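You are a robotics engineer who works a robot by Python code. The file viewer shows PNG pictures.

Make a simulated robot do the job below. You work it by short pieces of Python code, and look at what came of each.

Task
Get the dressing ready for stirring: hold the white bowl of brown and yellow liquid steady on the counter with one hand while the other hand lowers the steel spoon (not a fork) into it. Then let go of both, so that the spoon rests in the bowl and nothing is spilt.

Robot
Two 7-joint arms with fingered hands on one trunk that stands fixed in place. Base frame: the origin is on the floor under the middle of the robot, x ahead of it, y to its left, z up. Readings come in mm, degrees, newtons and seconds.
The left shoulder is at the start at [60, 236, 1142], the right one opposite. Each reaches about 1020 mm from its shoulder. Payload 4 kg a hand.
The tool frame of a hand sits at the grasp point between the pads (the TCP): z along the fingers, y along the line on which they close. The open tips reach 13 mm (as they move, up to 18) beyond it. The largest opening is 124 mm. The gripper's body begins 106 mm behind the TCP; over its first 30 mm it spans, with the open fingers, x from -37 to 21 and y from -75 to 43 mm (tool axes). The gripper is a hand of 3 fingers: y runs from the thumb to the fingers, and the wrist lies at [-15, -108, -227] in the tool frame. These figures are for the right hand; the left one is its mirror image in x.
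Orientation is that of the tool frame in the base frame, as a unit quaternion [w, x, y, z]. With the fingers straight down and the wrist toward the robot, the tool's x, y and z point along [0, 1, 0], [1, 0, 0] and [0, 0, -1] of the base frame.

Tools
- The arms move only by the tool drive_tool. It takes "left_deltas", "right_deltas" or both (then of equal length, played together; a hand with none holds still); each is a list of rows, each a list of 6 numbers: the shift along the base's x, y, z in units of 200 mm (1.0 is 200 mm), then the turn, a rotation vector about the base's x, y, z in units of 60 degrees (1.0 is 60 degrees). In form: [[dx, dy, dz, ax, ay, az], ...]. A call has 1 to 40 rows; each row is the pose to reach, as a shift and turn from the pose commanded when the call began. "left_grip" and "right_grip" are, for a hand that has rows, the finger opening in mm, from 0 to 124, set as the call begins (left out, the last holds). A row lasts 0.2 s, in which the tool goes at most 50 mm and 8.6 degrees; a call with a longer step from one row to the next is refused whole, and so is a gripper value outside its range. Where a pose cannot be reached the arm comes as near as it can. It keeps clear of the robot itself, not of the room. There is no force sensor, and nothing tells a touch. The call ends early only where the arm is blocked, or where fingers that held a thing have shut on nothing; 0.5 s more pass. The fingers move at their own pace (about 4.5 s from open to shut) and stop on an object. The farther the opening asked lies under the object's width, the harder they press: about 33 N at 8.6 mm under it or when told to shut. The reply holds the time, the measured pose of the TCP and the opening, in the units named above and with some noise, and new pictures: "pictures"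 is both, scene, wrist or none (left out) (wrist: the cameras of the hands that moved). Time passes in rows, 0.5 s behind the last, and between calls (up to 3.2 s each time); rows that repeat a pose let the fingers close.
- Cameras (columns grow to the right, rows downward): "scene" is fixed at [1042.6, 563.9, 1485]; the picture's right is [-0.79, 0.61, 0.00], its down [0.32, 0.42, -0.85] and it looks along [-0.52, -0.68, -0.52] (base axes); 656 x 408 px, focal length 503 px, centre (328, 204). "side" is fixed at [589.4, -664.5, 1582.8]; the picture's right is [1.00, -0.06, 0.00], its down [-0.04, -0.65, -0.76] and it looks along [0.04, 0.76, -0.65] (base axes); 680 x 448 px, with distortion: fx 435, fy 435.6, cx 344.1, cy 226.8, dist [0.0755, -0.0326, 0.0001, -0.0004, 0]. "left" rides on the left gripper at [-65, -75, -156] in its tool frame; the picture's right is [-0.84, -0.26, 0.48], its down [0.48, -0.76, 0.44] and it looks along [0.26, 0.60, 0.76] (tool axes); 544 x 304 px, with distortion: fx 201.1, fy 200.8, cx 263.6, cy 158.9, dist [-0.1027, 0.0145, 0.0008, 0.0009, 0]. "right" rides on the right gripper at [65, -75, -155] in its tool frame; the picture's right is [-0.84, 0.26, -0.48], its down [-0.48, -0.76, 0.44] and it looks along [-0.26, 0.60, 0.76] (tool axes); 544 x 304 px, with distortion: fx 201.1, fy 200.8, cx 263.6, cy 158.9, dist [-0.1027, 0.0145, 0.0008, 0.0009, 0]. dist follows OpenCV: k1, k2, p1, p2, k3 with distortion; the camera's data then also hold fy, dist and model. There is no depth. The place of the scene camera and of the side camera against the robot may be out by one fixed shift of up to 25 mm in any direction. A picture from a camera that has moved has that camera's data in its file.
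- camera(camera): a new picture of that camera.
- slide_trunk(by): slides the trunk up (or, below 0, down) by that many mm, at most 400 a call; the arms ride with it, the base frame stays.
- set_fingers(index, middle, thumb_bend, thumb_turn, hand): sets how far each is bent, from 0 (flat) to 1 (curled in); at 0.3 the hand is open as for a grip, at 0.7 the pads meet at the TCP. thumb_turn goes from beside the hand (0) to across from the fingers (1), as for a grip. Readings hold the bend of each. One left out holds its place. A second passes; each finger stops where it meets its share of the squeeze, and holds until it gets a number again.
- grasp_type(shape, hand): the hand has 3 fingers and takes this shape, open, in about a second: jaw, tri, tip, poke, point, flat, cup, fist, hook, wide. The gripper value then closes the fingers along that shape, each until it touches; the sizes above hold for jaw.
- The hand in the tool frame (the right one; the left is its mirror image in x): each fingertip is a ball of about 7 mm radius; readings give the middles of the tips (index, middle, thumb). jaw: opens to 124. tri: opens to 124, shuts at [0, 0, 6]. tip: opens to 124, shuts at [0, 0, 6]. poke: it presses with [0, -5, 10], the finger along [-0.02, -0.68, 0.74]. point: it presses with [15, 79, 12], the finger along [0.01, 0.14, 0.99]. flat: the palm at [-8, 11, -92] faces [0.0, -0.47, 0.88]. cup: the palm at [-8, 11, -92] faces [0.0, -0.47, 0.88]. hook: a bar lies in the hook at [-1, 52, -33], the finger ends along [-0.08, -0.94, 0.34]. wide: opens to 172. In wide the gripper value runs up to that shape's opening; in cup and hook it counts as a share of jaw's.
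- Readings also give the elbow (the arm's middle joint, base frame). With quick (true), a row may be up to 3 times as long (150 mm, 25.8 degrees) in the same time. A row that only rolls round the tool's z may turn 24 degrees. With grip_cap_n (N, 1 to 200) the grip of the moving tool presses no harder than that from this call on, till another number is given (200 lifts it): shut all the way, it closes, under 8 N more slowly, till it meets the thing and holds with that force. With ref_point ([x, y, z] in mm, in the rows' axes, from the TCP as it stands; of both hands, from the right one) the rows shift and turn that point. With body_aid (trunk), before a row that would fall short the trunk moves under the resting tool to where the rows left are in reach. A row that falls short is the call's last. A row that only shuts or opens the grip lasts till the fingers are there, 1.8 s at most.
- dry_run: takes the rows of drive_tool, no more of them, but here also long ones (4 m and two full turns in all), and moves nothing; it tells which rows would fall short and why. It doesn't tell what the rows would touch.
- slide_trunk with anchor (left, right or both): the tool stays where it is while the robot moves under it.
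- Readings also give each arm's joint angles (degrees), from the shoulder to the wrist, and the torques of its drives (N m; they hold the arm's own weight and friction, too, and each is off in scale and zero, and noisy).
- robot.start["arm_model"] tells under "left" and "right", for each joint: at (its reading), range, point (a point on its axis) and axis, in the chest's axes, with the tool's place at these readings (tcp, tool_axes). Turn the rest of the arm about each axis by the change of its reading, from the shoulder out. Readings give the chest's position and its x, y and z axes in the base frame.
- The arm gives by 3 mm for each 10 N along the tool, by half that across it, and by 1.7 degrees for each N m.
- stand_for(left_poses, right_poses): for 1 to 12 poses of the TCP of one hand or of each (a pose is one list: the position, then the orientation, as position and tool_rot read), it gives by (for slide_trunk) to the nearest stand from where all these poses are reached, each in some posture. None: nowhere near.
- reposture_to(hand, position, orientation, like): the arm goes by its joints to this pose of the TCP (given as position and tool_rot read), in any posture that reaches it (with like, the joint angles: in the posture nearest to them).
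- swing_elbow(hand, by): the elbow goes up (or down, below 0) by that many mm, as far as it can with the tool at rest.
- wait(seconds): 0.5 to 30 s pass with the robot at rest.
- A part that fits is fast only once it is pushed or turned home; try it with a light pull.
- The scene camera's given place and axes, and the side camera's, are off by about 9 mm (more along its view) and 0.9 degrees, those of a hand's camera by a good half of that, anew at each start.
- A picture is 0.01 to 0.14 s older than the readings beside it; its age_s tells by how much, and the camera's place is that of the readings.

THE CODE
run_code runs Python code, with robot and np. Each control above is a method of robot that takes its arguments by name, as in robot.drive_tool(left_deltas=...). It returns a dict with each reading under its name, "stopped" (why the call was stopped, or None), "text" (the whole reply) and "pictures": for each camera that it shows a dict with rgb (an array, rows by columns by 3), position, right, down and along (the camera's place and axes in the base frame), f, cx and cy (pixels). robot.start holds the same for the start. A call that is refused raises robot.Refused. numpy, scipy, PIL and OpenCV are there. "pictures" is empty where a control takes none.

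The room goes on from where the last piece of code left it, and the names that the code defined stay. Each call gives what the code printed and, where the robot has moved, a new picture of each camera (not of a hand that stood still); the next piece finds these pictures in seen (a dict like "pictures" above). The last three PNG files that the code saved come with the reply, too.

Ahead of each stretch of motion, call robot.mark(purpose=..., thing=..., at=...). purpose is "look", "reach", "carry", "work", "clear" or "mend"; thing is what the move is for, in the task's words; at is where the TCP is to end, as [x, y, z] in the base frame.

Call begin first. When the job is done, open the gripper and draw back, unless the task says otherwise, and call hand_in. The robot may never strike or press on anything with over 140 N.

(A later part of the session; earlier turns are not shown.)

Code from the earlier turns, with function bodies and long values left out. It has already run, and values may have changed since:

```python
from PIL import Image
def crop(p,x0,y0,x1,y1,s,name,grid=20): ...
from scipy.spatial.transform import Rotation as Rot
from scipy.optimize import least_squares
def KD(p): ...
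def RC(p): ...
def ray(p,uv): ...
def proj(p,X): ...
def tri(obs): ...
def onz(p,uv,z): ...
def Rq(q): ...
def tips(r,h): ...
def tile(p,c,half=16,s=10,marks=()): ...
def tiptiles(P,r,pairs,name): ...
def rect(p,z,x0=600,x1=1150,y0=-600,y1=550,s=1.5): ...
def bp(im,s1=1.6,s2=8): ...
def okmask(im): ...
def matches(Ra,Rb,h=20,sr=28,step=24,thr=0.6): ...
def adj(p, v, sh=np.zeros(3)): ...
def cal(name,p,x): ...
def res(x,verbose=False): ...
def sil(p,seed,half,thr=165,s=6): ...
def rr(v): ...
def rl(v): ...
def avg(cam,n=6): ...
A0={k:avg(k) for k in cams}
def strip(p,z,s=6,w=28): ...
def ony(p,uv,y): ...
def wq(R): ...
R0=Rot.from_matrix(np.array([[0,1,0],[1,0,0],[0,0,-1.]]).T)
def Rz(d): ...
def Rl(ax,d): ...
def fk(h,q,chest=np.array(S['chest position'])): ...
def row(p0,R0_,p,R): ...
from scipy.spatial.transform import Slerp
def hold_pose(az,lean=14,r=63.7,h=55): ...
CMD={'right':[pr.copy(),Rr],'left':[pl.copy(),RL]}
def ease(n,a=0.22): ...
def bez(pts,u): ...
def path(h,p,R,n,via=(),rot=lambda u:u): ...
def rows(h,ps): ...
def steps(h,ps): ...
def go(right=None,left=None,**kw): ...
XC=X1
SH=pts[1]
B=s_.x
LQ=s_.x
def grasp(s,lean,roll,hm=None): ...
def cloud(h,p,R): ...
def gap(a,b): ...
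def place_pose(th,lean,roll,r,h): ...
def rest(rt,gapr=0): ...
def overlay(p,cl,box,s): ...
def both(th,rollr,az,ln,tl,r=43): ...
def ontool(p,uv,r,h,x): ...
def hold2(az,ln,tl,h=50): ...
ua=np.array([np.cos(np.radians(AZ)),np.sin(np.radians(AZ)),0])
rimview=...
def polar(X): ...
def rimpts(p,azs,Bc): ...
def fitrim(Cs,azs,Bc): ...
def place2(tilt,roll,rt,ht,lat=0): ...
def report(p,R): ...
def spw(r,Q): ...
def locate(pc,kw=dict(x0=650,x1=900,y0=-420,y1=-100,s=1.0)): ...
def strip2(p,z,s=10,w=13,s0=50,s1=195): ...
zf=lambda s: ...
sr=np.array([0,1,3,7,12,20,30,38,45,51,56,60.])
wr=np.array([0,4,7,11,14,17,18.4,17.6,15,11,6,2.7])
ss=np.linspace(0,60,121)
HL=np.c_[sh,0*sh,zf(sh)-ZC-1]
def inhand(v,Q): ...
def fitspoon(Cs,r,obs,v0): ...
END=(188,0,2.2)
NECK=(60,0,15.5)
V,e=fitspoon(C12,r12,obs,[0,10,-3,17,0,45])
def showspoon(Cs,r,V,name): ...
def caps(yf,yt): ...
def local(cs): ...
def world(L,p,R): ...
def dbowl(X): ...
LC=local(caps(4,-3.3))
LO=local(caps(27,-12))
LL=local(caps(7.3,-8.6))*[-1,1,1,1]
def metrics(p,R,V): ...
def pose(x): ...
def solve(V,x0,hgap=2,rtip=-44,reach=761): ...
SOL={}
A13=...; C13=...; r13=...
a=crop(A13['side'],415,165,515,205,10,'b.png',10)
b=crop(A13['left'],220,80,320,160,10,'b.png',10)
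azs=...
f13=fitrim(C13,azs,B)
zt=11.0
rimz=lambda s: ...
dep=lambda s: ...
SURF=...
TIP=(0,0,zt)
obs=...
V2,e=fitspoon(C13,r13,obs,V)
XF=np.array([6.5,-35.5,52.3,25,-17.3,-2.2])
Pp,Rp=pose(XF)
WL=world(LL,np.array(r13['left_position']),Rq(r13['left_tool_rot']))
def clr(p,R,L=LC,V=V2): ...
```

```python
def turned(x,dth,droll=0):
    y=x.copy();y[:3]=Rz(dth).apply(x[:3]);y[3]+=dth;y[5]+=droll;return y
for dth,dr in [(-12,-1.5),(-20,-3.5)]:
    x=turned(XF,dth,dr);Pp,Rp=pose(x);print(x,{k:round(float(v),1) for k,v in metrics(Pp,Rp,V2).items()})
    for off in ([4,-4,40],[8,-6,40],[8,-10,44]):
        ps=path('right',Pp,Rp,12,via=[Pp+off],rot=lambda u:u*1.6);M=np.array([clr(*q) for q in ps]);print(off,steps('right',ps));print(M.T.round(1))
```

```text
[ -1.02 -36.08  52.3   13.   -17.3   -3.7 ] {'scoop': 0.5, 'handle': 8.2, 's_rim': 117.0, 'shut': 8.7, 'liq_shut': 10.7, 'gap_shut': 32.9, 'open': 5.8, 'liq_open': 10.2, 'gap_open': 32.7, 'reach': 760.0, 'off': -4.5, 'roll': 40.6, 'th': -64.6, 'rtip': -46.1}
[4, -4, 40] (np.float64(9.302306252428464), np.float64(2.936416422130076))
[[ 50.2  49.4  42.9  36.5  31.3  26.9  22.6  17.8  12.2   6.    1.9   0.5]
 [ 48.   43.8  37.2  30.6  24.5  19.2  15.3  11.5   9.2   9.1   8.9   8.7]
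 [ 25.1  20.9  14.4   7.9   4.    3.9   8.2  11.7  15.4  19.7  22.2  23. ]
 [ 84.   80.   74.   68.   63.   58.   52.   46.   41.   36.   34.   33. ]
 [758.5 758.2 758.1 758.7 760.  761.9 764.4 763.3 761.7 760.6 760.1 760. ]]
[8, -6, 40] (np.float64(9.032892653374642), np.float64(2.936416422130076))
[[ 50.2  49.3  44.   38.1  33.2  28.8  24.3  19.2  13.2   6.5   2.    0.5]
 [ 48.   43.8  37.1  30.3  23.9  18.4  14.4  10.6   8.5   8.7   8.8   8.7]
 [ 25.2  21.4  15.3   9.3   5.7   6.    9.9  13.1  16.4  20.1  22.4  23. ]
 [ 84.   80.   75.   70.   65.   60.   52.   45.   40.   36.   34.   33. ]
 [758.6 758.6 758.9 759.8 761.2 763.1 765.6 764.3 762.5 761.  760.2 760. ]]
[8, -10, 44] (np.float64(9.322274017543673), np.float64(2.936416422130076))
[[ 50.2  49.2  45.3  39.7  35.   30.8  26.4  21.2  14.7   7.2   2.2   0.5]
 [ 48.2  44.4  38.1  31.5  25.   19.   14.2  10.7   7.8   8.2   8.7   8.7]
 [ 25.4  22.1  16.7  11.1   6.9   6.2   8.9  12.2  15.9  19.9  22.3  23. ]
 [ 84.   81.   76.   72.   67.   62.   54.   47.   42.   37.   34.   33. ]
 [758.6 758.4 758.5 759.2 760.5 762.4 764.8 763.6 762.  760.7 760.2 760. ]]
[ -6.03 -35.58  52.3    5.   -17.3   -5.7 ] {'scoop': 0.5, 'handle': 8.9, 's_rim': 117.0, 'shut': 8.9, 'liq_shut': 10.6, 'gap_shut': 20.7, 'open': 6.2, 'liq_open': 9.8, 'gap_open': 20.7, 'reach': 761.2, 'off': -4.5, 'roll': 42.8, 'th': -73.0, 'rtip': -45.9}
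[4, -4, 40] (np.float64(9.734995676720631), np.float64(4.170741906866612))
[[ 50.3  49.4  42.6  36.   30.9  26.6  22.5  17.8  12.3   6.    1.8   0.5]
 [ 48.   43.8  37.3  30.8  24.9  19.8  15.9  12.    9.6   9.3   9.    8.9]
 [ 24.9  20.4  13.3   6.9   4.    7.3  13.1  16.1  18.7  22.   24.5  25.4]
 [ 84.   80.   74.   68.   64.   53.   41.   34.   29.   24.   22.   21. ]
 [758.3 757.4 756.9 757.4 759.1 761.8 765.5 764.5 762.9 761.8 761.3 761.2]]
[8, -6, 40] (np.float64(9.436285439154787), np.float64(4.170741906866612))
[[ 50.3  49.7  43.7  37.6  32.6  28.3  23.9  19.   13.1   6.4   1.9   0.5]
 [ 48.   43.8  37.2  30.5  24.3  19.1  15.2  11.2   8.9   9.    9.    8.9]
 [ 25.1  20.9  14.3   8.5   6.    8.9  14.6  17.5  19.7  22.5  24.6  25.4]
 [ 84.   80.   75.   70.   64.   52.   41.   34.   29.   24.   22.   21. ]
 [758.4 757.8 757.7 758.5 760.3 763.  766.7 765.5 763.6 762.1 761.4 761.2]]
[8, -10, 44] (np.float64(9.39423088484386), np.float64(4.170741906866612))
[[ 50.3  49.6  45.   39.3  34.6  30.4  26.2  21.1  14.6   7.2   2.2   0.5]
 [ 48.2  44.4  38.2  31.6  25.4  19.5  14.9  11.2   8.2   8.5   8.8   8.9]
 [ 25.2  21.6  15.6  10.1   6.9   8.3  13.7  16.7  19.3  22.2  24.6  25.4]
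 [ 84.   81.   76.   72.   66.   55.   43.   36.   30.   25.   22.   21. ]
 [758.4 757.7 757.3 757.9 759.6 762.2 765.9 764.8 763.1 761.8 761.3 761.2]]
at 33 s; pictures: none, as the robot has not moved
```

```python
x=turned(XF,-12,-1.8);Pp,Rp=pose(x);p0=CMD['right'][0]
best=None
for v1 in ([0,0,-30],[5,0,-40],[8,6,-40],[5,-5,-45]):
    for v2 in ([8,-6,25],[14,-4,25],[10,-2,32],[16,0,30]):
        ps=path('right',Pp+[0,0,1],Rp,14,via=[p0+v1,Pp+v2],rot=lambda u:u*1.1);M=np.array([clr(*q) for q in ps])
        sc=min(M[:,1].min()+3,M[:,2].min())-max(0,M[:,4].max()-766)
        print(v1,v2,M[:,1:4].min(0),M[:,4].max().round())
        if best is None or sc>best[0]: best=(sc,ps,M)
sc,ps,M=best;print(M.T.round(1))
d=robot.dry_run(right_deltas=rows('right',ps));print(d['text'])
if d['text'].startswith('every row') and sc>=8:
    robot.mark(purpose='carry',thing='steel spoon',at=Pp.round().tolist())
    r14=go(right=ps)
    A14={k:avg(k,3) for k in ['right','scene','side','left']};C14={k:cal(k,A14[k],XC) for k in A14}
    showspoon(C14,r14,V2,'a.png')
    print({k:round(float(v),1) for k,v in metrics(np.array(r14['right_position']),Rq(r14['right_tool_rot']),V2).items()})
```

```text
[0, 0, -30] [8, -6, 25] [ 6.62 11.68 33.  ] 760.0
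[0, 0, -30] [14, -4, 25] [ 6.67 12.85 33.  ] 762.0
[0, 0, -30] [10, -2, 32] [ 8.69 10.27 33.  ] 761.0
[0, 0, -30] [16, 0, 30] [ 8.7  11.93 33.  ] 764.0
[5, 0, -40] [8, -6, 25] [ 5.96 14.88 33.  ] 761.0
[5, 0, -40] [14, -4, 25] [ 5.99 16.07 33.  ] 763.0
[5, 0, -40] [10, -2, 32] [ 8.43 13.29 33.  ] 762.0
[5, 0, -40] [16, 0, 30] [ 8.   15.03 33.  ] 765.0
[8, 6, -40] [8, -6, 25] [ 6.49 14.63 33.  ] 763.0
[8, 6, -40] [14, -4, 25] [ 6.49 15.86 33.  ] 765.0
[8, 6, -40] [10, -2, 32] [ 8.78 13.21 33.  ] 764.0
[8, 6, -40] [16, 0, 30] [ 8.47 15.14 33.  ] 766.0
[5, -5, -45] [8, -6, 25] [ 5.19 16.72 33.  ] 760.0
[5, -5, -45] [14, -4, 25] [ 5.11 17.98 33.  ] 762.0
[5, -5, -45] [10, -2, 32] [ 7.65 14.78 33.  ] 761.0
[5, -5, -45] [16, 0, 30] [ 7.24 16.78 33.  ] 764.0
[[ 49.8  47.7  44.9  42.9  41.5  37.3  32.6  27.7  22.5  17.2  11.5   6.2   2.5   1.3]
 [ 47.7  42.7  35.2  27.4  21.2  16.4  13.3  11.8  10.4   8.9   8.8   9.1   9.1   9. ]
 [ 25.8  23.8  20.7  17.3  15.3  14.   13.2  13.6  14.5  16.   18.1  20.4  22.   22.4]
 [ 85.   83.   80.   75.   71.   66.   60.   55.   50.   45.   39.   36.   34.   33. ]
 [759.2 760.5 762.3 763.7 764.3 764.5 764.2 763.6 762.9 762.2 761.7 760.6 759.3 758.9]]
every row is in reach
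right fingertips at the last pose, as now bent (base frame): [[854.0, 123.0, 957.0], [859.0, 109.0, 962.0], [849.0, 115.0, 958.0]]
right err [0.12 0.98 0.19] [-0.28  0.08 -0.07]
t: 36.3
left_position: [799.7, 185.8, 959.8]
left_tool_rot: [0.342, 0.795, 0.498, -0.048]
left_width: 3.1
left_shape: jaw
left_bend: [0.7, 0.69, 0.72, 1.0]
left_fingertips: [[-8.2, 7.2, 5.0], [8.8, 7.8, 4.7], [-0.5, -9.1, 8.3]]
left_joint angles: [48.8, 68.4, 60.6, 87.4, -8.0, 8.1, -51.5]
left_joint torques: [-6.09, -22.44, 12.74, -0.36, 0.28, -0.14, 0.01]
left_elbow: [334.9, 523.4, 1173.6]
right_position: [852.2, 119.1, 964.0]
right_tool_rot: [0.14, 0.611, 0.776, -0.069]
right_width: 0.0
right_shape: jaw
right_bend: [0.71, 0.71, 0.72, 1.0]
right_fingertips: [[7.3, 2.8, 4.8], [-8.8, 4.0, 4.7], [0.5, -3.4, 6.4]]
right_joint angles: [-38.6, 83.5, -35.6, 34.1, -13.5, 41.0, 22.4]
right_joint torques: [-9.92, -31.23, -3.46, -9.72, -0.4, -0.6, 0.21]
right_elbow: [386.8, -24.0, 1235.1]
right joints allow a turn about the tool's z of: [20.0, -30.0]
trunk travel left (down, up): [-505.0, 85.0]
chest position: [3.1, 0.5, 1142.7]
chest axes: [[1.0, 0.0, -0.0028], [0.0, 1.0, -0.0016], [0.0028, 0.0016, 1.0]]
{'scoop': 0.8, 'handle': 9.8, 's_rim': 117.5, 'shut': 9.9, 'liq_shut': 11.9, 'gap_shut': 32.4, 'open': 6.7, 'liq_open': 11.4, 'gap_open': 31.9, 'reach': 760.3, 'off': -4.0, 'roll': 40.7, 'th': -64.7, 'rtip': -46.7}
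at 36 s; pictures: scene, right, side, a.png
```

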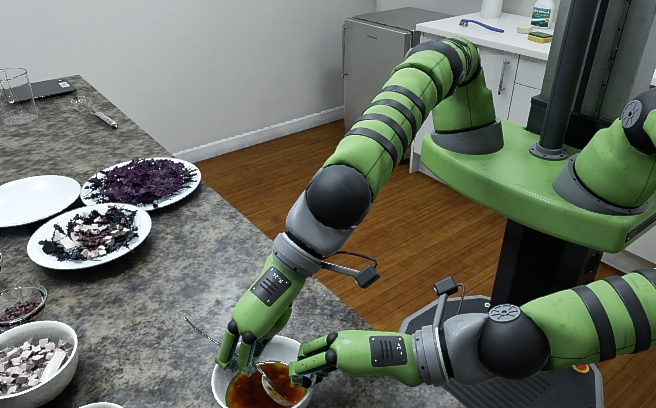

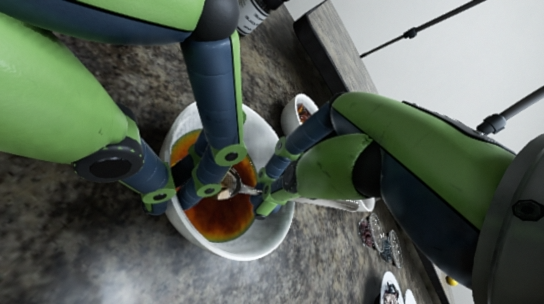

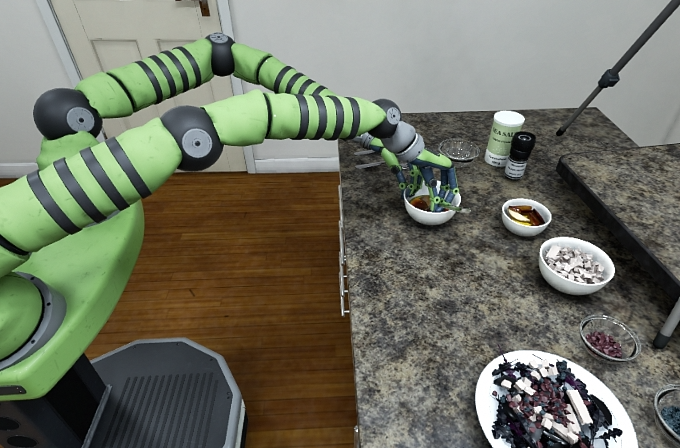

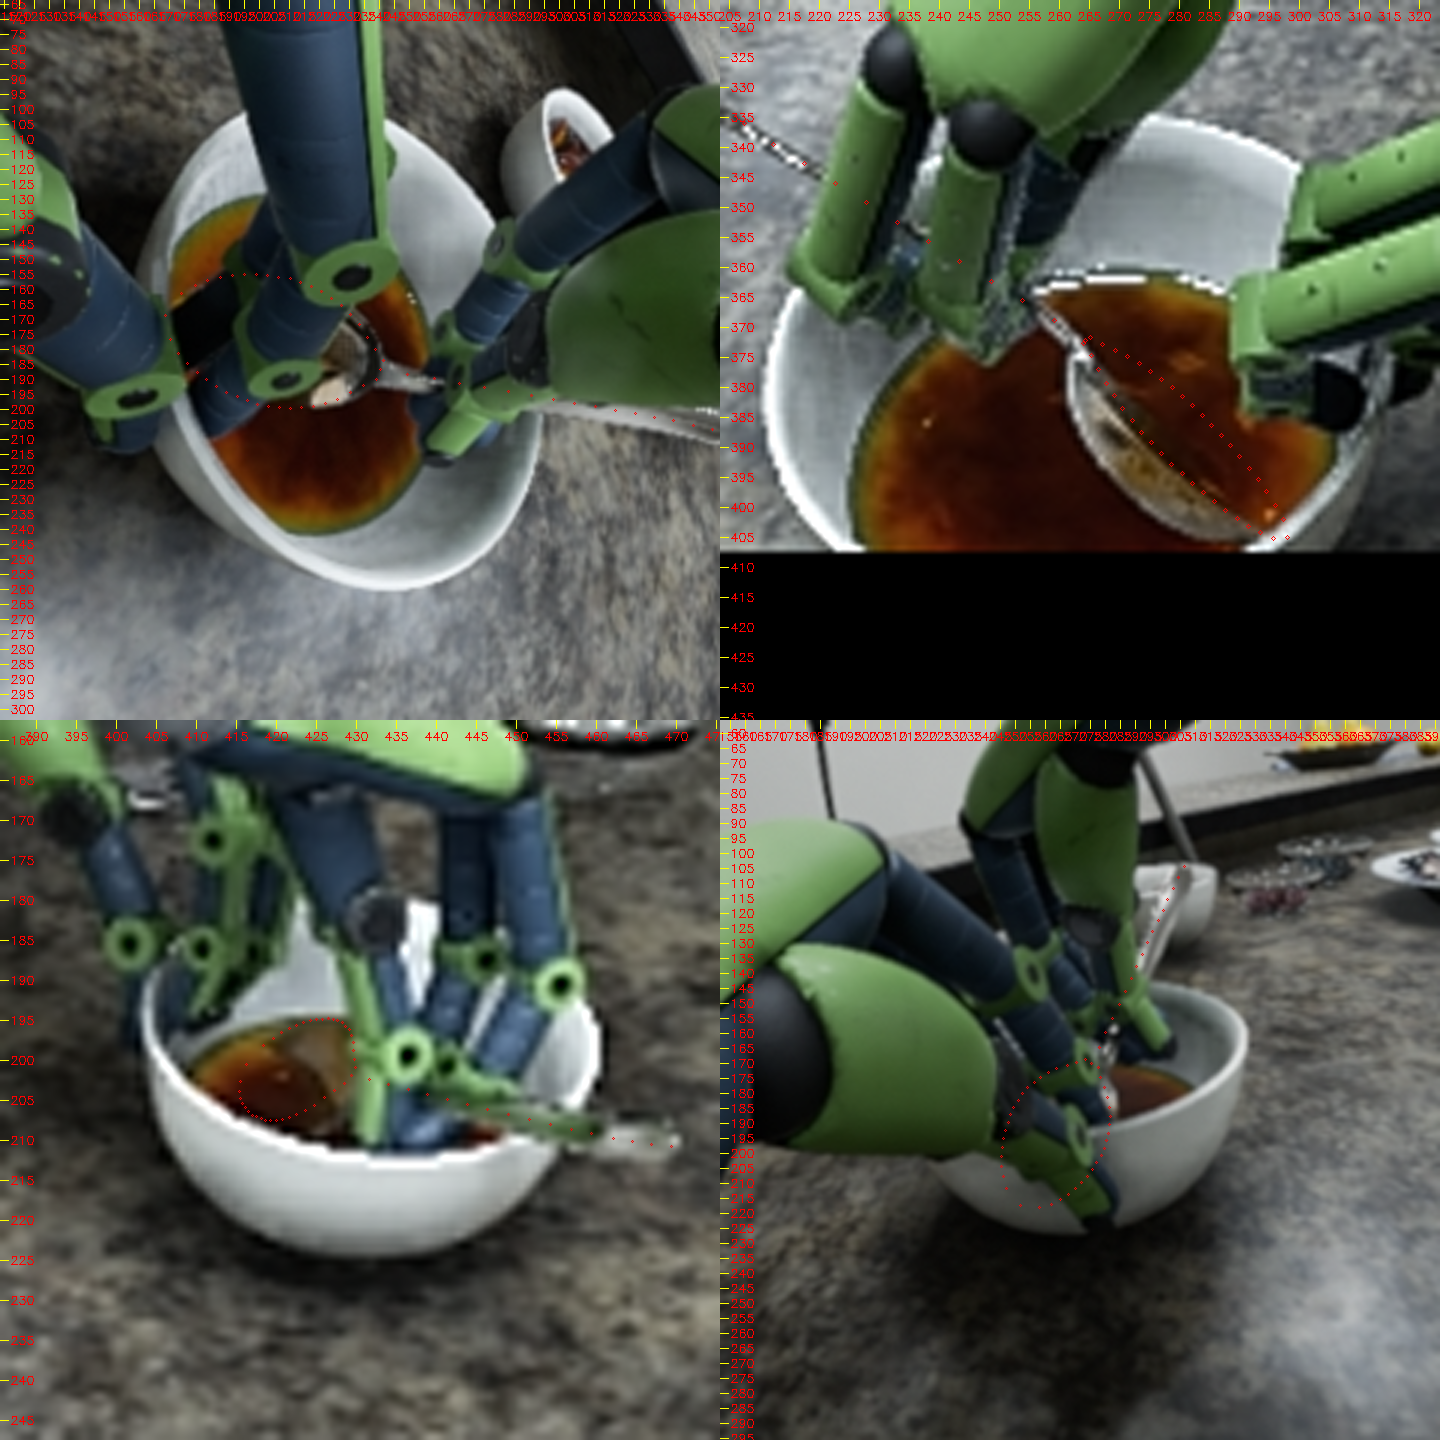

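```python
p14=np.array(r14['right_position']);R14=Rq(r14['right_tool_rot'])
SW=p14+R14.apply(inhand(V2,np.vstack([SURF,HL])))
for yf,yt,dy,dz in [(27,-12,0,0),(24,-24,0,-2),(24,-24,2,-2),(22,-22,3,-2),(26,-26,1,-1)]:
    L=local(caps(yf,yt));p=p14+R14.apply([0,dy,0])+[0,0,dz];W=world(L,p,R14);db=dbowl(W[:72,:3])-W[:72,3]
    out=[]
    for up in (0,5,10,15,20,30,45):
        W2=W.copy();W2[:,2]+=up
        out.append(round((np.linalg.norm(SW[:,None]-W2[None,:72,:3],axis=2)-W2[None,:72,3]).min(),1))
    print(yf,yt,dy,dz,'fingers',db[:48].min().round(1),'thumb',db[48:].min().round(1),'liq',((W[:,2]-W[:,3]).min()-LQ[2]-.5).round(1),'spoon on way up',out)
```

```text
27 -12 0 0 fingers 6.7 thumb 8.7 liq 11.4 spoon on way up [np.float64(5.7), np.float64(7.8), np.float64(8.1), np.float64(7.4), np.float64(8.1), np.float64(12.9), np.float64(24.1)]
24 -24 0 -2 fingers 6.9 thumb 1.0 liq 8.6 spoon on way up [np.float64(11.5), np.float64(8.8), np.float64(6.1), np.float64(4.7), np.float64(4.9), np.float64(9.7), np.float64(21.3)]
24 -24 2 -2 fingers 5.9 thumb 2.3 liq 8.7 spoon on way up [np.float64(9.8), np.float64(10.3), np.float64(7.9), np.float64(6.6), np.float64(6.7), np.float64(11.0), np.float64(22.0)]
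22 -22 3 -2 fingers 5.6 thumb 4.2 liq 8.9 spoon on way up [np.float64(7.8), np.float64(9.6), np.float64(7.0), np.float64(5.6), np.float64(5.8), np.float64(10.3), np.float64(21.6)]
26 -26 1 -1 fingers 6.4 thumb 0.5 liq 9.5 spoon on way up [np.float64(12.5), np.float64(10.6), np.float64(8.4), np.float64(7.4), np.float64(7.9), np.float64(12.3), np.float64(23.3)]
at 36 s; pictures: none, as the robot has not moved
```

```python
robot.mark(purpose='clear',thing='steel spoon',at=p14.round().tolist())
r15=robot.set_fingers(index=0.56,middle=0.56,thumb_bend=0.66,hand='right');print(r15['text'])
print(polar(tips(r15,'right')))
A15={k:avg(k,3) for k in ['right','scene','side','left']};C15={k:cal(k,A15[k],XC) for k in A15}
showspoon(C15,r14,V2,'a.png')
_=crop(A15['scene'],165,300,335,408,8,'b.png',10)
```

```text
t: 37.6
left_position: [799.8, 185.9, 959.9]
left_tool_rot: [0.343, 0.795, 0.499, -0.047]
left_width: 2.6
left_shape: jaw
left_bend: [0.7, 0.69, 0.68, 1.0]
left_fingertips: [[-9.6, 6.7, 5.3], [8.8, 7.8, 4.7], [-0.5, -9.1, 8.3]]
left_joint angles: [48.8, 68.5, 60.6, 87.4, -8.0, 8.0, -51.6]
left_joint torques: [-6.07, -22.32, 12.94, -0.36, 0.25, -0.15, -0.01]
left_elbow: [334.9, 523.4, 1173.6]
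right_position: [852.1, 119.0, 964.1]
right_tool_rot: [0.14, 0.611, 0.776, -0.069]
right_width: 19.4
right_shape: fingers
right_bend: [0.62, 0.59, 0.65, 1.0]
right_fingertips: [[6.8, 18.2, 4.7], [-9.3, 24.1, 5.0], [-1.9, -14.4, 6.7]]
right_joint angles: [-38.6, 83.5, -35.6, 34.2, -13.5, 41.0, 22.4]
right_joint torques: [-9.42, -30.56, -3.31, -9.62, -0.38, -0.52, 0.15]
right_elbow: [386.8, -24.0, 1235.1]
trunk travel left (down, up): [-505.0, 85.0]
chest position: [3.1, 0.5, 1142.7]
chest axes: [[1.0, 0.0, -0.0028], [0.0, 1.0, -0.0016], [0.0028, 0.0016, 1.0]]
[[  30.21  -58.5    48.23]
 [  46.61  -57.6    53.18]
 [  44.48 -107.85   46.87]]
at 38 s; pictures: scene, right, side, a.png, b.png
```

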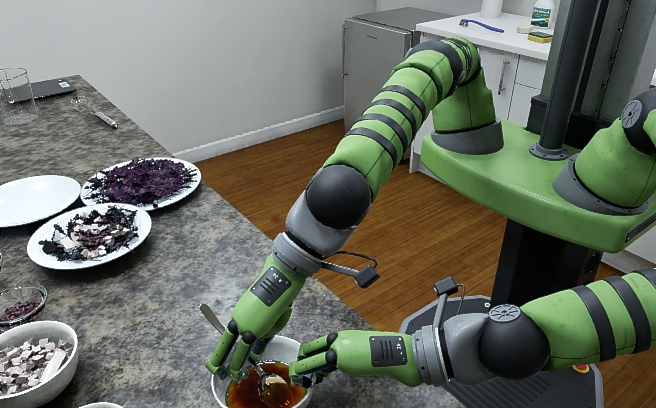

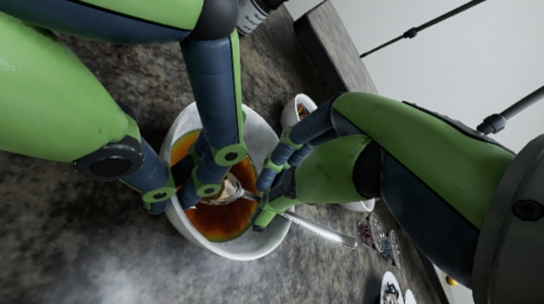

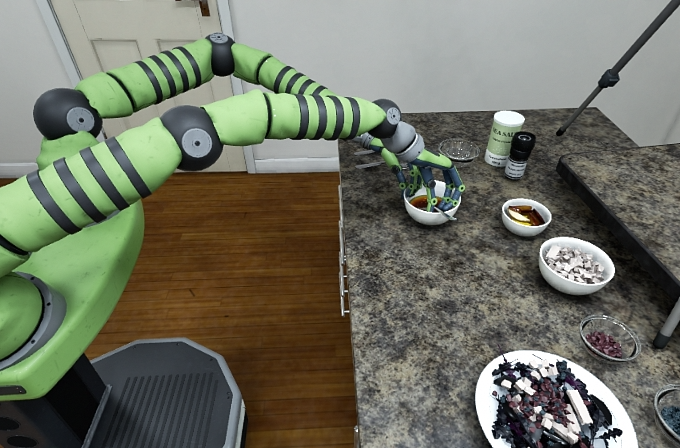

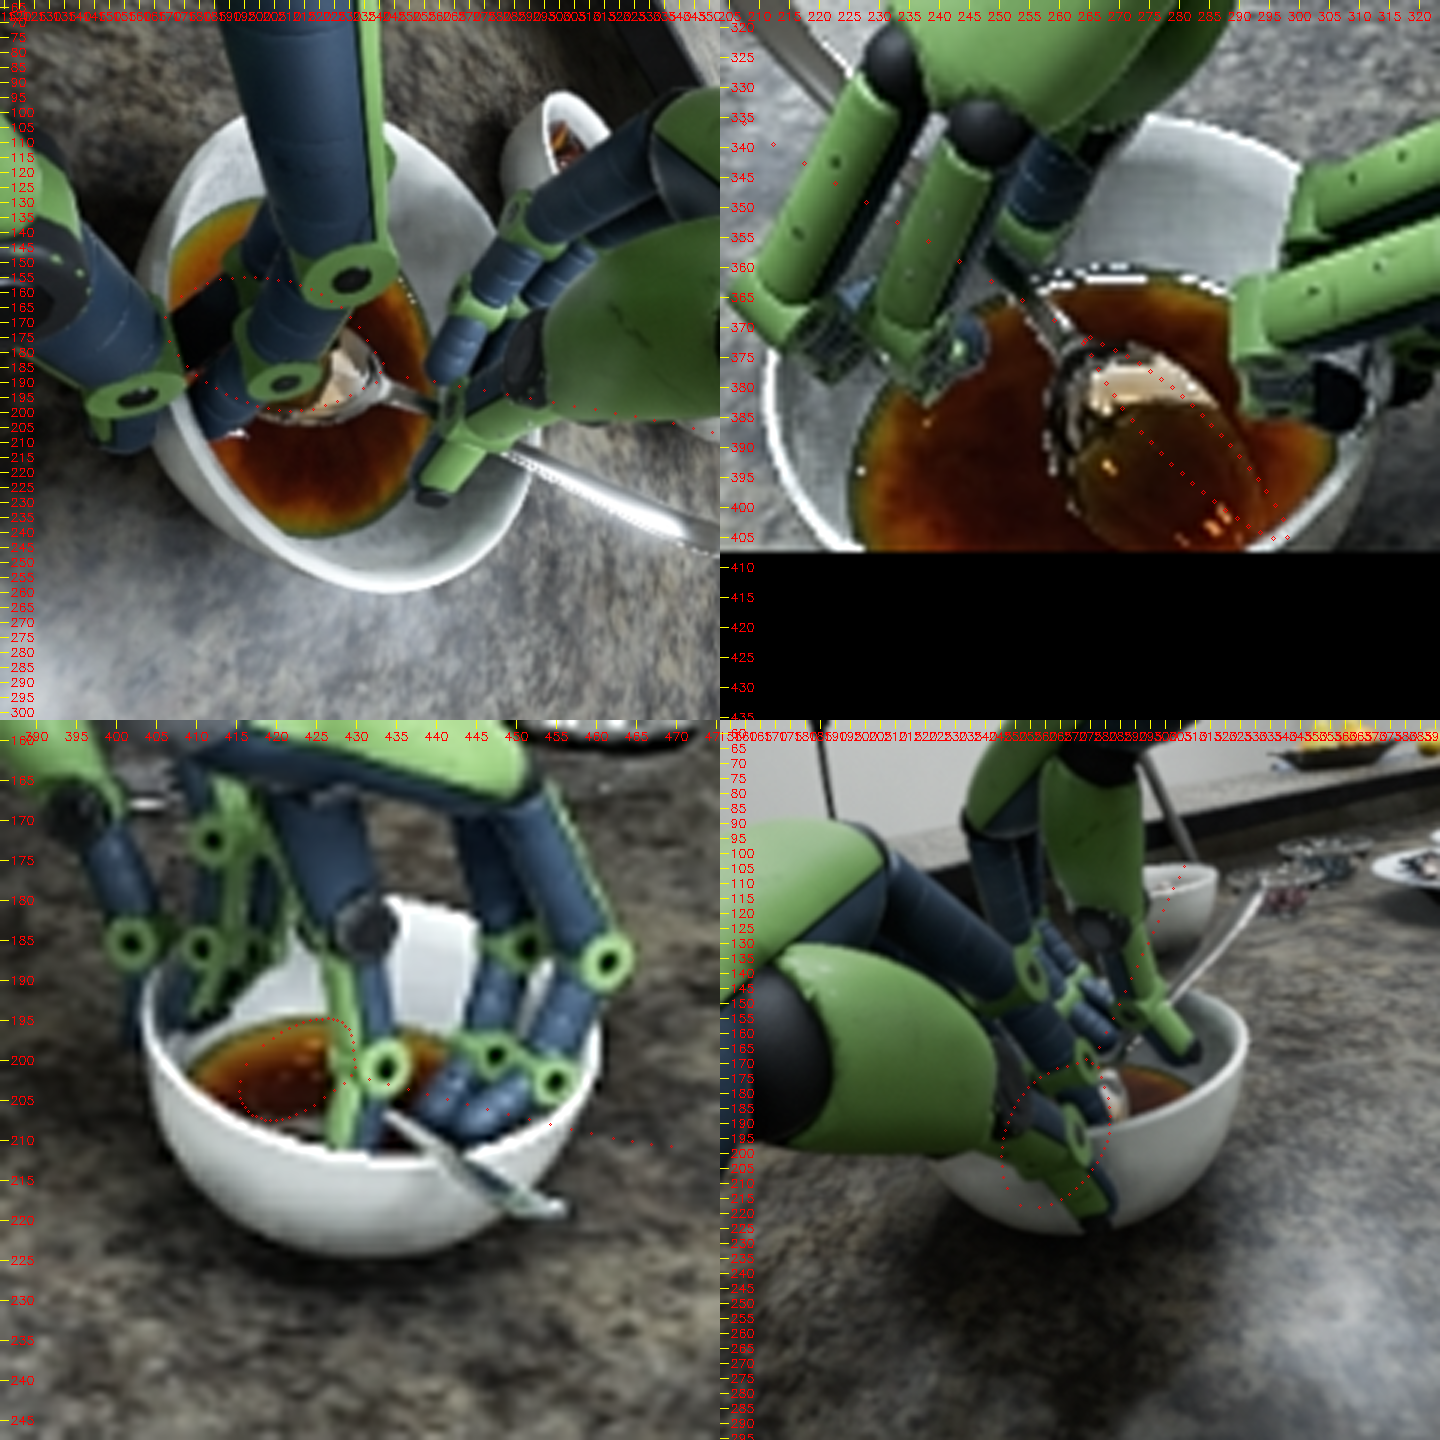

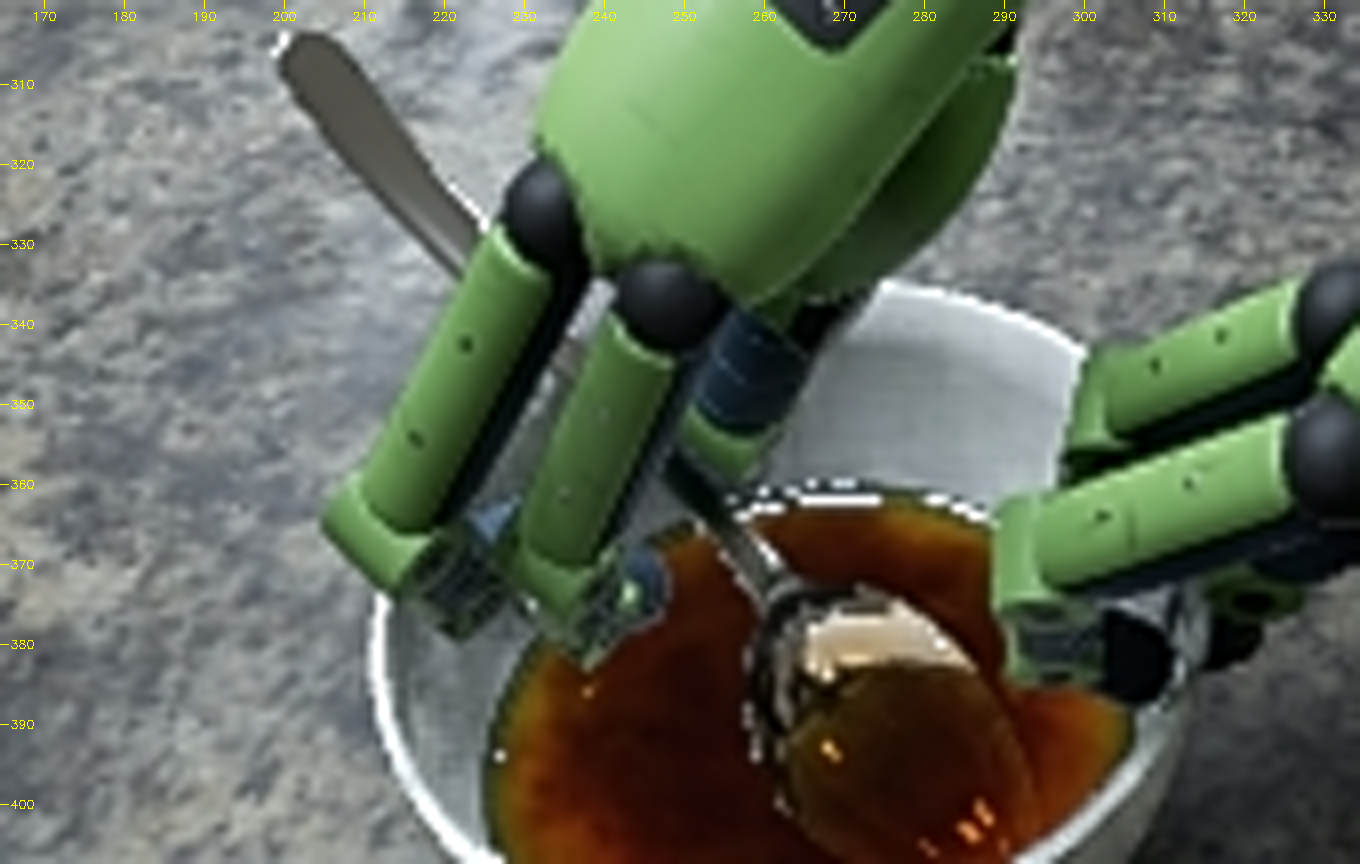

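```python
obs=[('right',END,(357.5,243)),('scene',END,(200.8,304.3)),('side',END,(456.5,218.5)),('right',NECK,(241.5,193.5)),('scene',NECK,(261.3,373.3)),
('scene','rim',[(258.5,385),(262,398),(268,406),(272,373.5),(281,378),(289,389),(292.5,399)]),('scene','h',[(211,317),(222,330),(251,360.5)]),('side','h',[(435,207.5),(441,212.7),(448,218)]),('right','h',[(290,217.5),(320,230)])]
V3,e=fitspoon(C15,r15,obs,V2*[1,0,0,0,1,0]);print(V3,e)
SW=spw(r15,inhand(V3,np.vstack([SURF,HL])));print(polar(SW[[7,-257,-1]]))
L=local(caps(19,-14.4));p0,R0_=CMD['right']
RET=np.array([700,-110,1130.]);RR_=Rz(15)*R0*Rl('y',-3)
ps=path('right',RET,RR_,16,via=[p0+[-3,0,95],p0+[-12,-10,150]],rot=lambda u:(u-.25)/.75)
print(steps('right',ps));M=[]
for p,R in ps:
    W=world(L,p,R);W2=world(LO,p,R)
    M.append([p[2]-p0[2],(np.linalg.norm(SW[:,None]-W[None,:,:3],axis=2)-W[None,:,3]).min(),min((dbowl(W[:72,:3])-W[:72,3]).min(),(dbowl(W2[:72,:3])-W2[:72,3]).min()),gap(W2,WL)[0],np.linalg.norm(p+R.apply([-15,-108,-227])-SH)])
M=np.array(M);print(M.T.round(1))
d=robot.dry_run(right_deltas=rows('right',ps));print(d['text'])
if d['text'].startswith('every row') and M[:,1].min()>=min(M[0,1],3)-.2 and M[:,2].min()>3 and M[:,3].min()>20:
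    robot.mark(purpose='clear',thing='steel spoon',at=RET.tolist())
    r16=go(right=ps)
    A16={k:avg(k,3) for k in ['scene','side','left','right']};C16={k:cal(k,A16[k],XC) for k in A16}
    rimview(C16,'a.png',extra=SW[-257::16])
```

```text
[ -2.64   0.81   2.72   1.22 -13.53 -11.99] 0.665598546442492
[[  34.93  117.      7.4 ]
 [  16.84 -103.55   42.39]
 [ 131.46  -80.8    97.75]]
(np.float64(45.43212295306979), np.float64(1.5902574328370225))
[[  3.2  12.7  27.9  47.3  65.9  83.   98.6 112.6 125.2 136.2 145.7 153.7 160.  163.7 165.6 166.2]
 [  6.    9.5  17.4  32.6  48.6  63.4  73.9  82.2  87.8  96.5 111.9 135.7 166.7 195.4 215.5 222.5]
 [  6.6   8.6  12.8  26.   42.   57.7  73.3  88.9 104.5 119.2 138.6 164.8 198.2 228.8 249.6 257. ]
 [ 34.   38.   45.   57.   66.   76.   88.  100.  116.  137.  163.  197.  235.  269.  291.  299. ]
 [758.9 759.1 759.3 758.9 757.1 753.3 746.9 737.2 723.7 706.1 684.1 657.5 628.1 604.3 589.3 584.3]]
every row is in reach
right fingertips at the last pose, as now bent (base frame): [[717.0, -99.0, 1125.0], [726.0, -113.0, 1126.0], [687.0, -116.0, 1123.0]]
right err [ 0.  -0.5  3.7] [-0.16 -0.2   0.05]
t: 41.3
left_position: [799.8, 185.7, 959.8]
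left_tool_rot: [0.344, 0.794, 0.499, -0.047]
left_width: 1.1
left_shape: jaw
left_bend: [0.69, 0.69, 0.69, 1.0]
left_fingertips: [[-9.6, 6.7, 5.3], [8.8, 7.8, 4.7], [0.5, -8.6, 6.5]]
left_joint angles: [48.9, 68.6, 60.7, 87.2, -8.0, 8.2, -51.6]
left_joint torques: [-6.5, -22.86, 13.16, -0.02, 0.35, -0.18, 0.08]
left_elbow: [334.8, 523.8, 1172.3]
right_position: [700.0, -110.5, 1133.7]
right_tool_rot: [0.023, 0.608, 0.793, -0.016]
right_width: 29.0
right_shape: fingers
right_bend: [0.56, 0.56, 0.65, 1.0]
right_fingertips: [[8.5, 29.0, 4.8], [-9.3, 28.9, 4.7], [-1.9, -14.4, 6.7]]
right_joint angles: [-38.7, 30.6, -30.1, 93.5, -10.1, 26.4, 1.7]
right_joint torques: [-6.51, -16.83, 0.14, -9.37, 0.03, -0.62, 0.08]
right_elbow: [254.6, -223.3, 1489.4]
right joints allow a turn about the tool's z of: [140.0, -120.0]
trunk travel left (down, up): [-505.0, 85.0]
chest position: [2.3, 1.4, 1139.8]
chest axes: [[1.0, 0.0001, -0.0024], [-0.0001, 1.0, -0.0008], [0.0024, 0.0008, 1.0]]
at 41 s; pictures: scene, right, side, a.png
```

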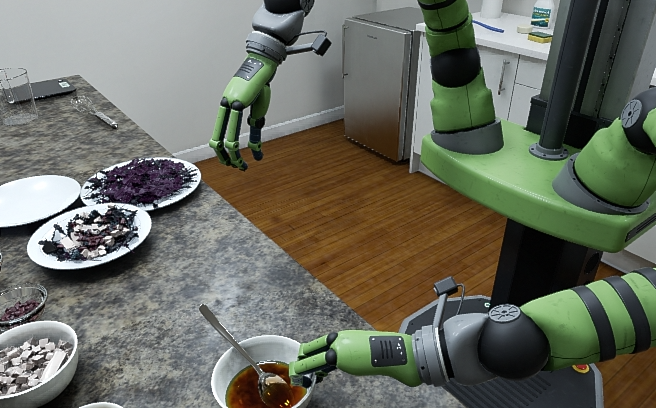

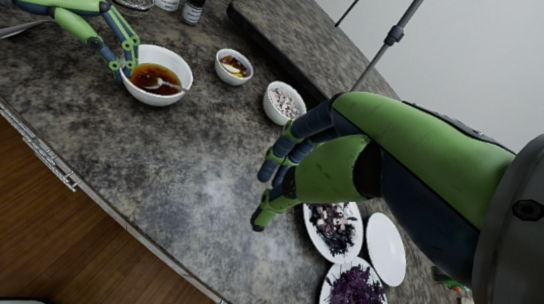

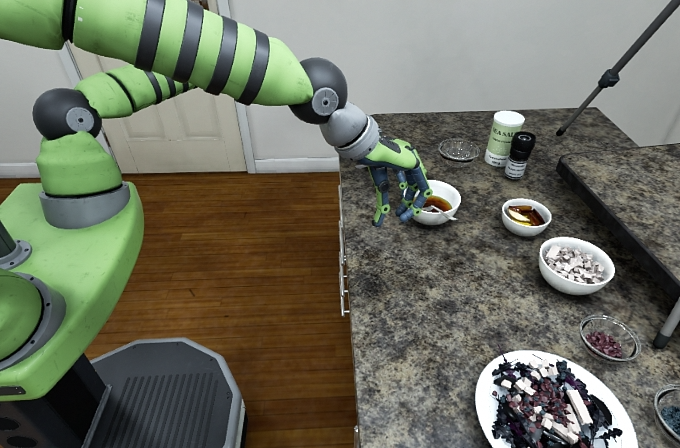

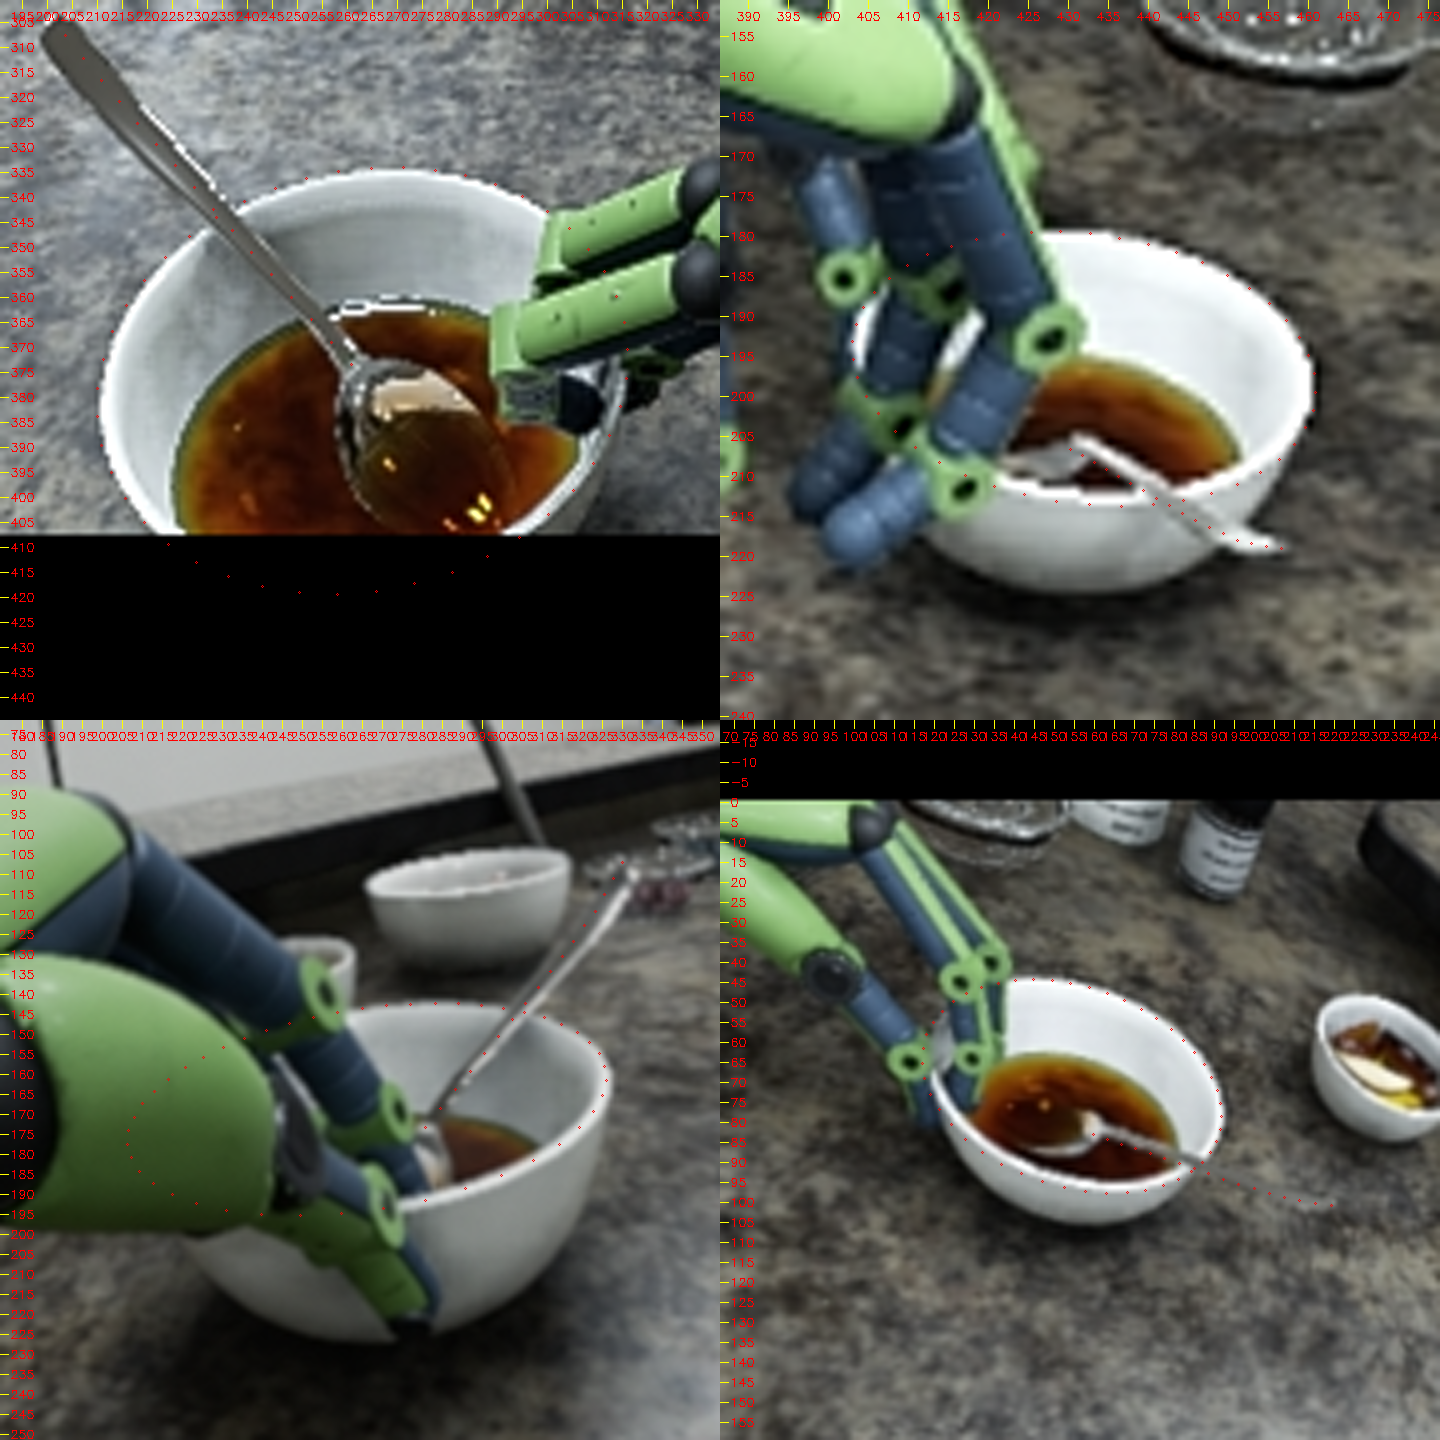

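```python
p0,R0_=CMD['left']
LET=np.array([670,280,1110.]);RL_=Slerp([0,1],Rot.concatenate([R0_,R0]))(0.4)
ps=[(p0,R0_)]*6+path('left',LET,RL_,13,via=[p0+[0,0,85]+12*ua],rot=lambda u:(u-.3)/.7)
print(steps('left',ps))
Lo=local(caps(20,-20))*[-1,1,1,1];M=[]
for p,R in ps[5:]:
    W=world(Lo,p,R);M.append([(dbowl(W[:48,:3])-W[:48,3]).min(),(np.abs(dbowl(W[48:72,:3]))-4-W[48:72,3]).min(),(np.linalg.norm(SW[:,None]-W[None,:,:3],axis=2)-W[None,:,3]).min()])
M=np.array(M);print(M.T.round(1))
d=robot.dry_run(left_deltas=rows('left',ps));print(d['text'])
if d['text'].startswith('every row') and M.min()>4:
    robot.mark(purpose='clear',thing='white bowl of brown and yellow liquid',at=LET.tolist())
    r17=go(left=ps,right=[tuple(CMD['right'])]*len(ps),left_grip=90,right_grip=90)
    A17={k:avg(k,4) for k in ['scene','side','left','right']};C17={k:cal(k,A17[k],XC) for k in A17}
    rimview(C17,'a.png',extra=SW[-257::16])
    d1=np.clip(np.abs(A17['side']['rgb'].astype(int)-A0['side']['rgb'])*3,0,255).astype(np.uint8)
    d2=np.clip(np.abs(A17['scene']['rgb'].astype(int)-A0['scene']['rgb'])*3,0,255).astype(np.uint8)
    Image.fromarray(np.hstack([d1,np.pad(d2,((0,40),(0,0),(0,0)))])).save('b.png')
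```

```text
(np.float64(27.576841393483118), np.float64(2.679193102637909))
[[ 12.6  12.7  12.4  15.4  26.1  40.3  56.6  75.1  95.7 118.5 143.5 167.2 182.4 187.6]
 [ -3.1  -1.8  -0.3   3.1  14.6  32.4  52.9  75.2  99.2 124.9 152.6 178.3 194.6 200.2]
 [ 27.9  30.4  38.1  51.7  68.4  86.3 105.4 125.9 147.9 171.6 197.3 221.3 236.5 241.7]]
every row is in reach
left fingertips at the last pose, as now bent (base frame): [[673.0, 269.0, 1110.0], [679.0, 285.0, 1105.0], [661.0, 280.0, 1101.0]]
at 41 s; pictures: scene, side
```

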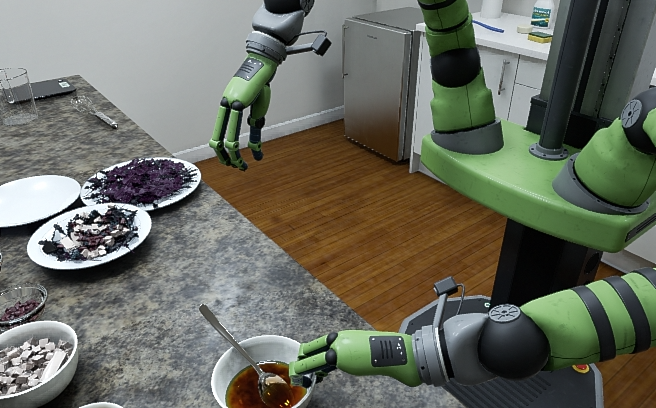

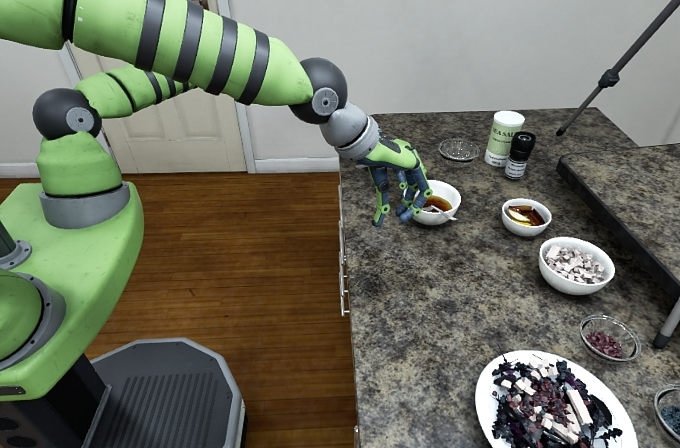

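```python
ps=[(p0,R0_)]*7+path('left',LET,RL_,13,via=[p0+[0,0,85]+14*ua],rot=lambda u:(u-.3)/.7)
def lclr(y,p,R):
    W=world(local(caps(y,-y))*[-1,1,1,1],p,R)
    return [(dbowl(W[:48,:3])-W[:48,3]).min(),(np.abs(dbowl(W[48:72,:3]))-4-W[48:72,3]).min(),(np.linalg.norm(SW[:,None]-W[None,:,:3],axis=2)-W[None,:,3]).min()]
print('model at present touch',np.round(lclr(8.3,p0,R0_),1))
M=np.array([lclr(min(7+13.5*.2*(i+1),52),p,R) for i,(p,R) in enumerate(ps)][7:]);print(M.T.round(1))
if M.min()>4:
    robot.mark(purpose='clear',thing='white bowl of brown and yellow liquid',at=LET.tolist())
    r17=go(left=ps,right=[tuple(CMD['right'])]*len(ps),left_grip=90,right_grip=90)
    A17={k:avg(k,4) for k in ['scene','side','left','right']};C17={k:cal(k,A17[k],XC) for k in A17}
    rimview(C17,'a.png',extra=SW[-257::16])
    d1=np.clip(np.abs(A17['side']['rgb'].astype(int)-A0['side']['rgb'])*3,0,255).astype(np.uint8)
    d2=np.clip(np.abs(A17['scene']['rgb'].astype(int)-A0['scene']['rgb'])*3,0,255).astype(np.uint8)
    Image.fromarray(np.hstack([d1,np.pad(d2,((0,40),(0,0),(0,0)))])).save('b.png')
```

```text
model at present touch [ 1.7 -9.9 26.7]
[[ 19.7  21.8  27.5  38.1  50.9  64.8  80.4  97.7 116.8 138.  158.6 172.1 176.7]
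 [  3.1   8.5  15.4  26.3  43.   64.   87.6 113.4 141.3 170.8 197.2 213.8 219.5]
 [ 31.6  40.3  54.6  71.4  89.  107.1 126.2 146.3 167.6 190.6 212.2 226.  230.7]]
at 41 s; pictures: none, as the robot has not moved
```

```python
robot.mark(purpose='clear',thing='white bowl of brown and yellow liquid',at=LET.tolist())
r17=go(left=ps,right=[tuple(CMD['right'])]*len(ps),left_grip=90,right_grip=90)
A17={k:avg(k,4) for k in ['scene','side','left','right']};C17={k:cal(k,A17[k],XC) for k in A17}
rimview(C17,'a.png',extra=SW[-257::16])
d1=np.clip(np.abs(A17['side']['rgb'].astype(int)-A0['side']['rgb'])*3,0,255).astype(np.uint8)
d2=np.clip(np.abs(A17['scene']['rgb'].astype(int)-A0['scene']['rgb'])*3,0,255).astype(np.uint8)
Image.fromarray(np.hstack([d1,np.pad(d2,((0,40),(0,0),(0,0)))])).save('b.png')
```

```text
right err [ 0.1 -0.4  3.7] [-0.09 -0.11  0.05]
left err [-3.7  0.1  2. ] [-0.31 -0.04 -0.25]
t: 47.3
left_position: [666.3, 280.1, 1112.0]
left_tool_rot: [0.211, 0.776, 0.593, -0.03]
left_width: 90.1
left_shape: jaw
left_bend: [0.41, 0.41, 0.42, 0.99]
left_fingertips: [[-8.2, 51.8, 4.8], [8.7, 52.3, 4.7], [-0.1, -52.7, 4.7]]
left_joint angles: [57.2, 24.7, 55.5, 109.2, 3.5, 11.0, -33.9]
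left_joint torques: [-4.59, -17.71, 8.91, -5.13, 0.39, -0.27, 0.06]
left_elbow: [185.5, 485.3, 1425.2]
right_position: [700.1, -110.4, 1133.7]
right_tool_rot: [0.022, 0.608, 0.793, -0.016]
right_width: 89.1
right_shape: jaw
right_bend: [0.41, 0.41, 0.42, 0.99]
right_fingertips: [[8.0, 52.6, 4.4], [-9.4, 52.4, 5.2], [0.1, -53.4, 4.7]]
right_joint angles: [-38.6, 30.8, -30.0, 93.3, -10.1, 26.6, 1.7]
right_joint torques: [-7.35, -16.47, -0.72, -9.12, -0.07, -0.75, 0.16]
right_elbow: [252.1, -225.8, 1492.6]
left joints allow a turn about the tool's z of: [180.0, -20.0]
right joints allow a turn about the tool's z of: [140.0, -120.0]
trunk travel left (down, up): [-505.0, 85.0]
chest position: [1.9, 1.4, 1139.8]
chest axes: [[1.0, 0.0, -0.002], [0.0, 1.0, -0.0008], [0.002, 0.0008, 1.0]]
at 47 s; pictures: scene, right, left, side, a.png, b.png
```

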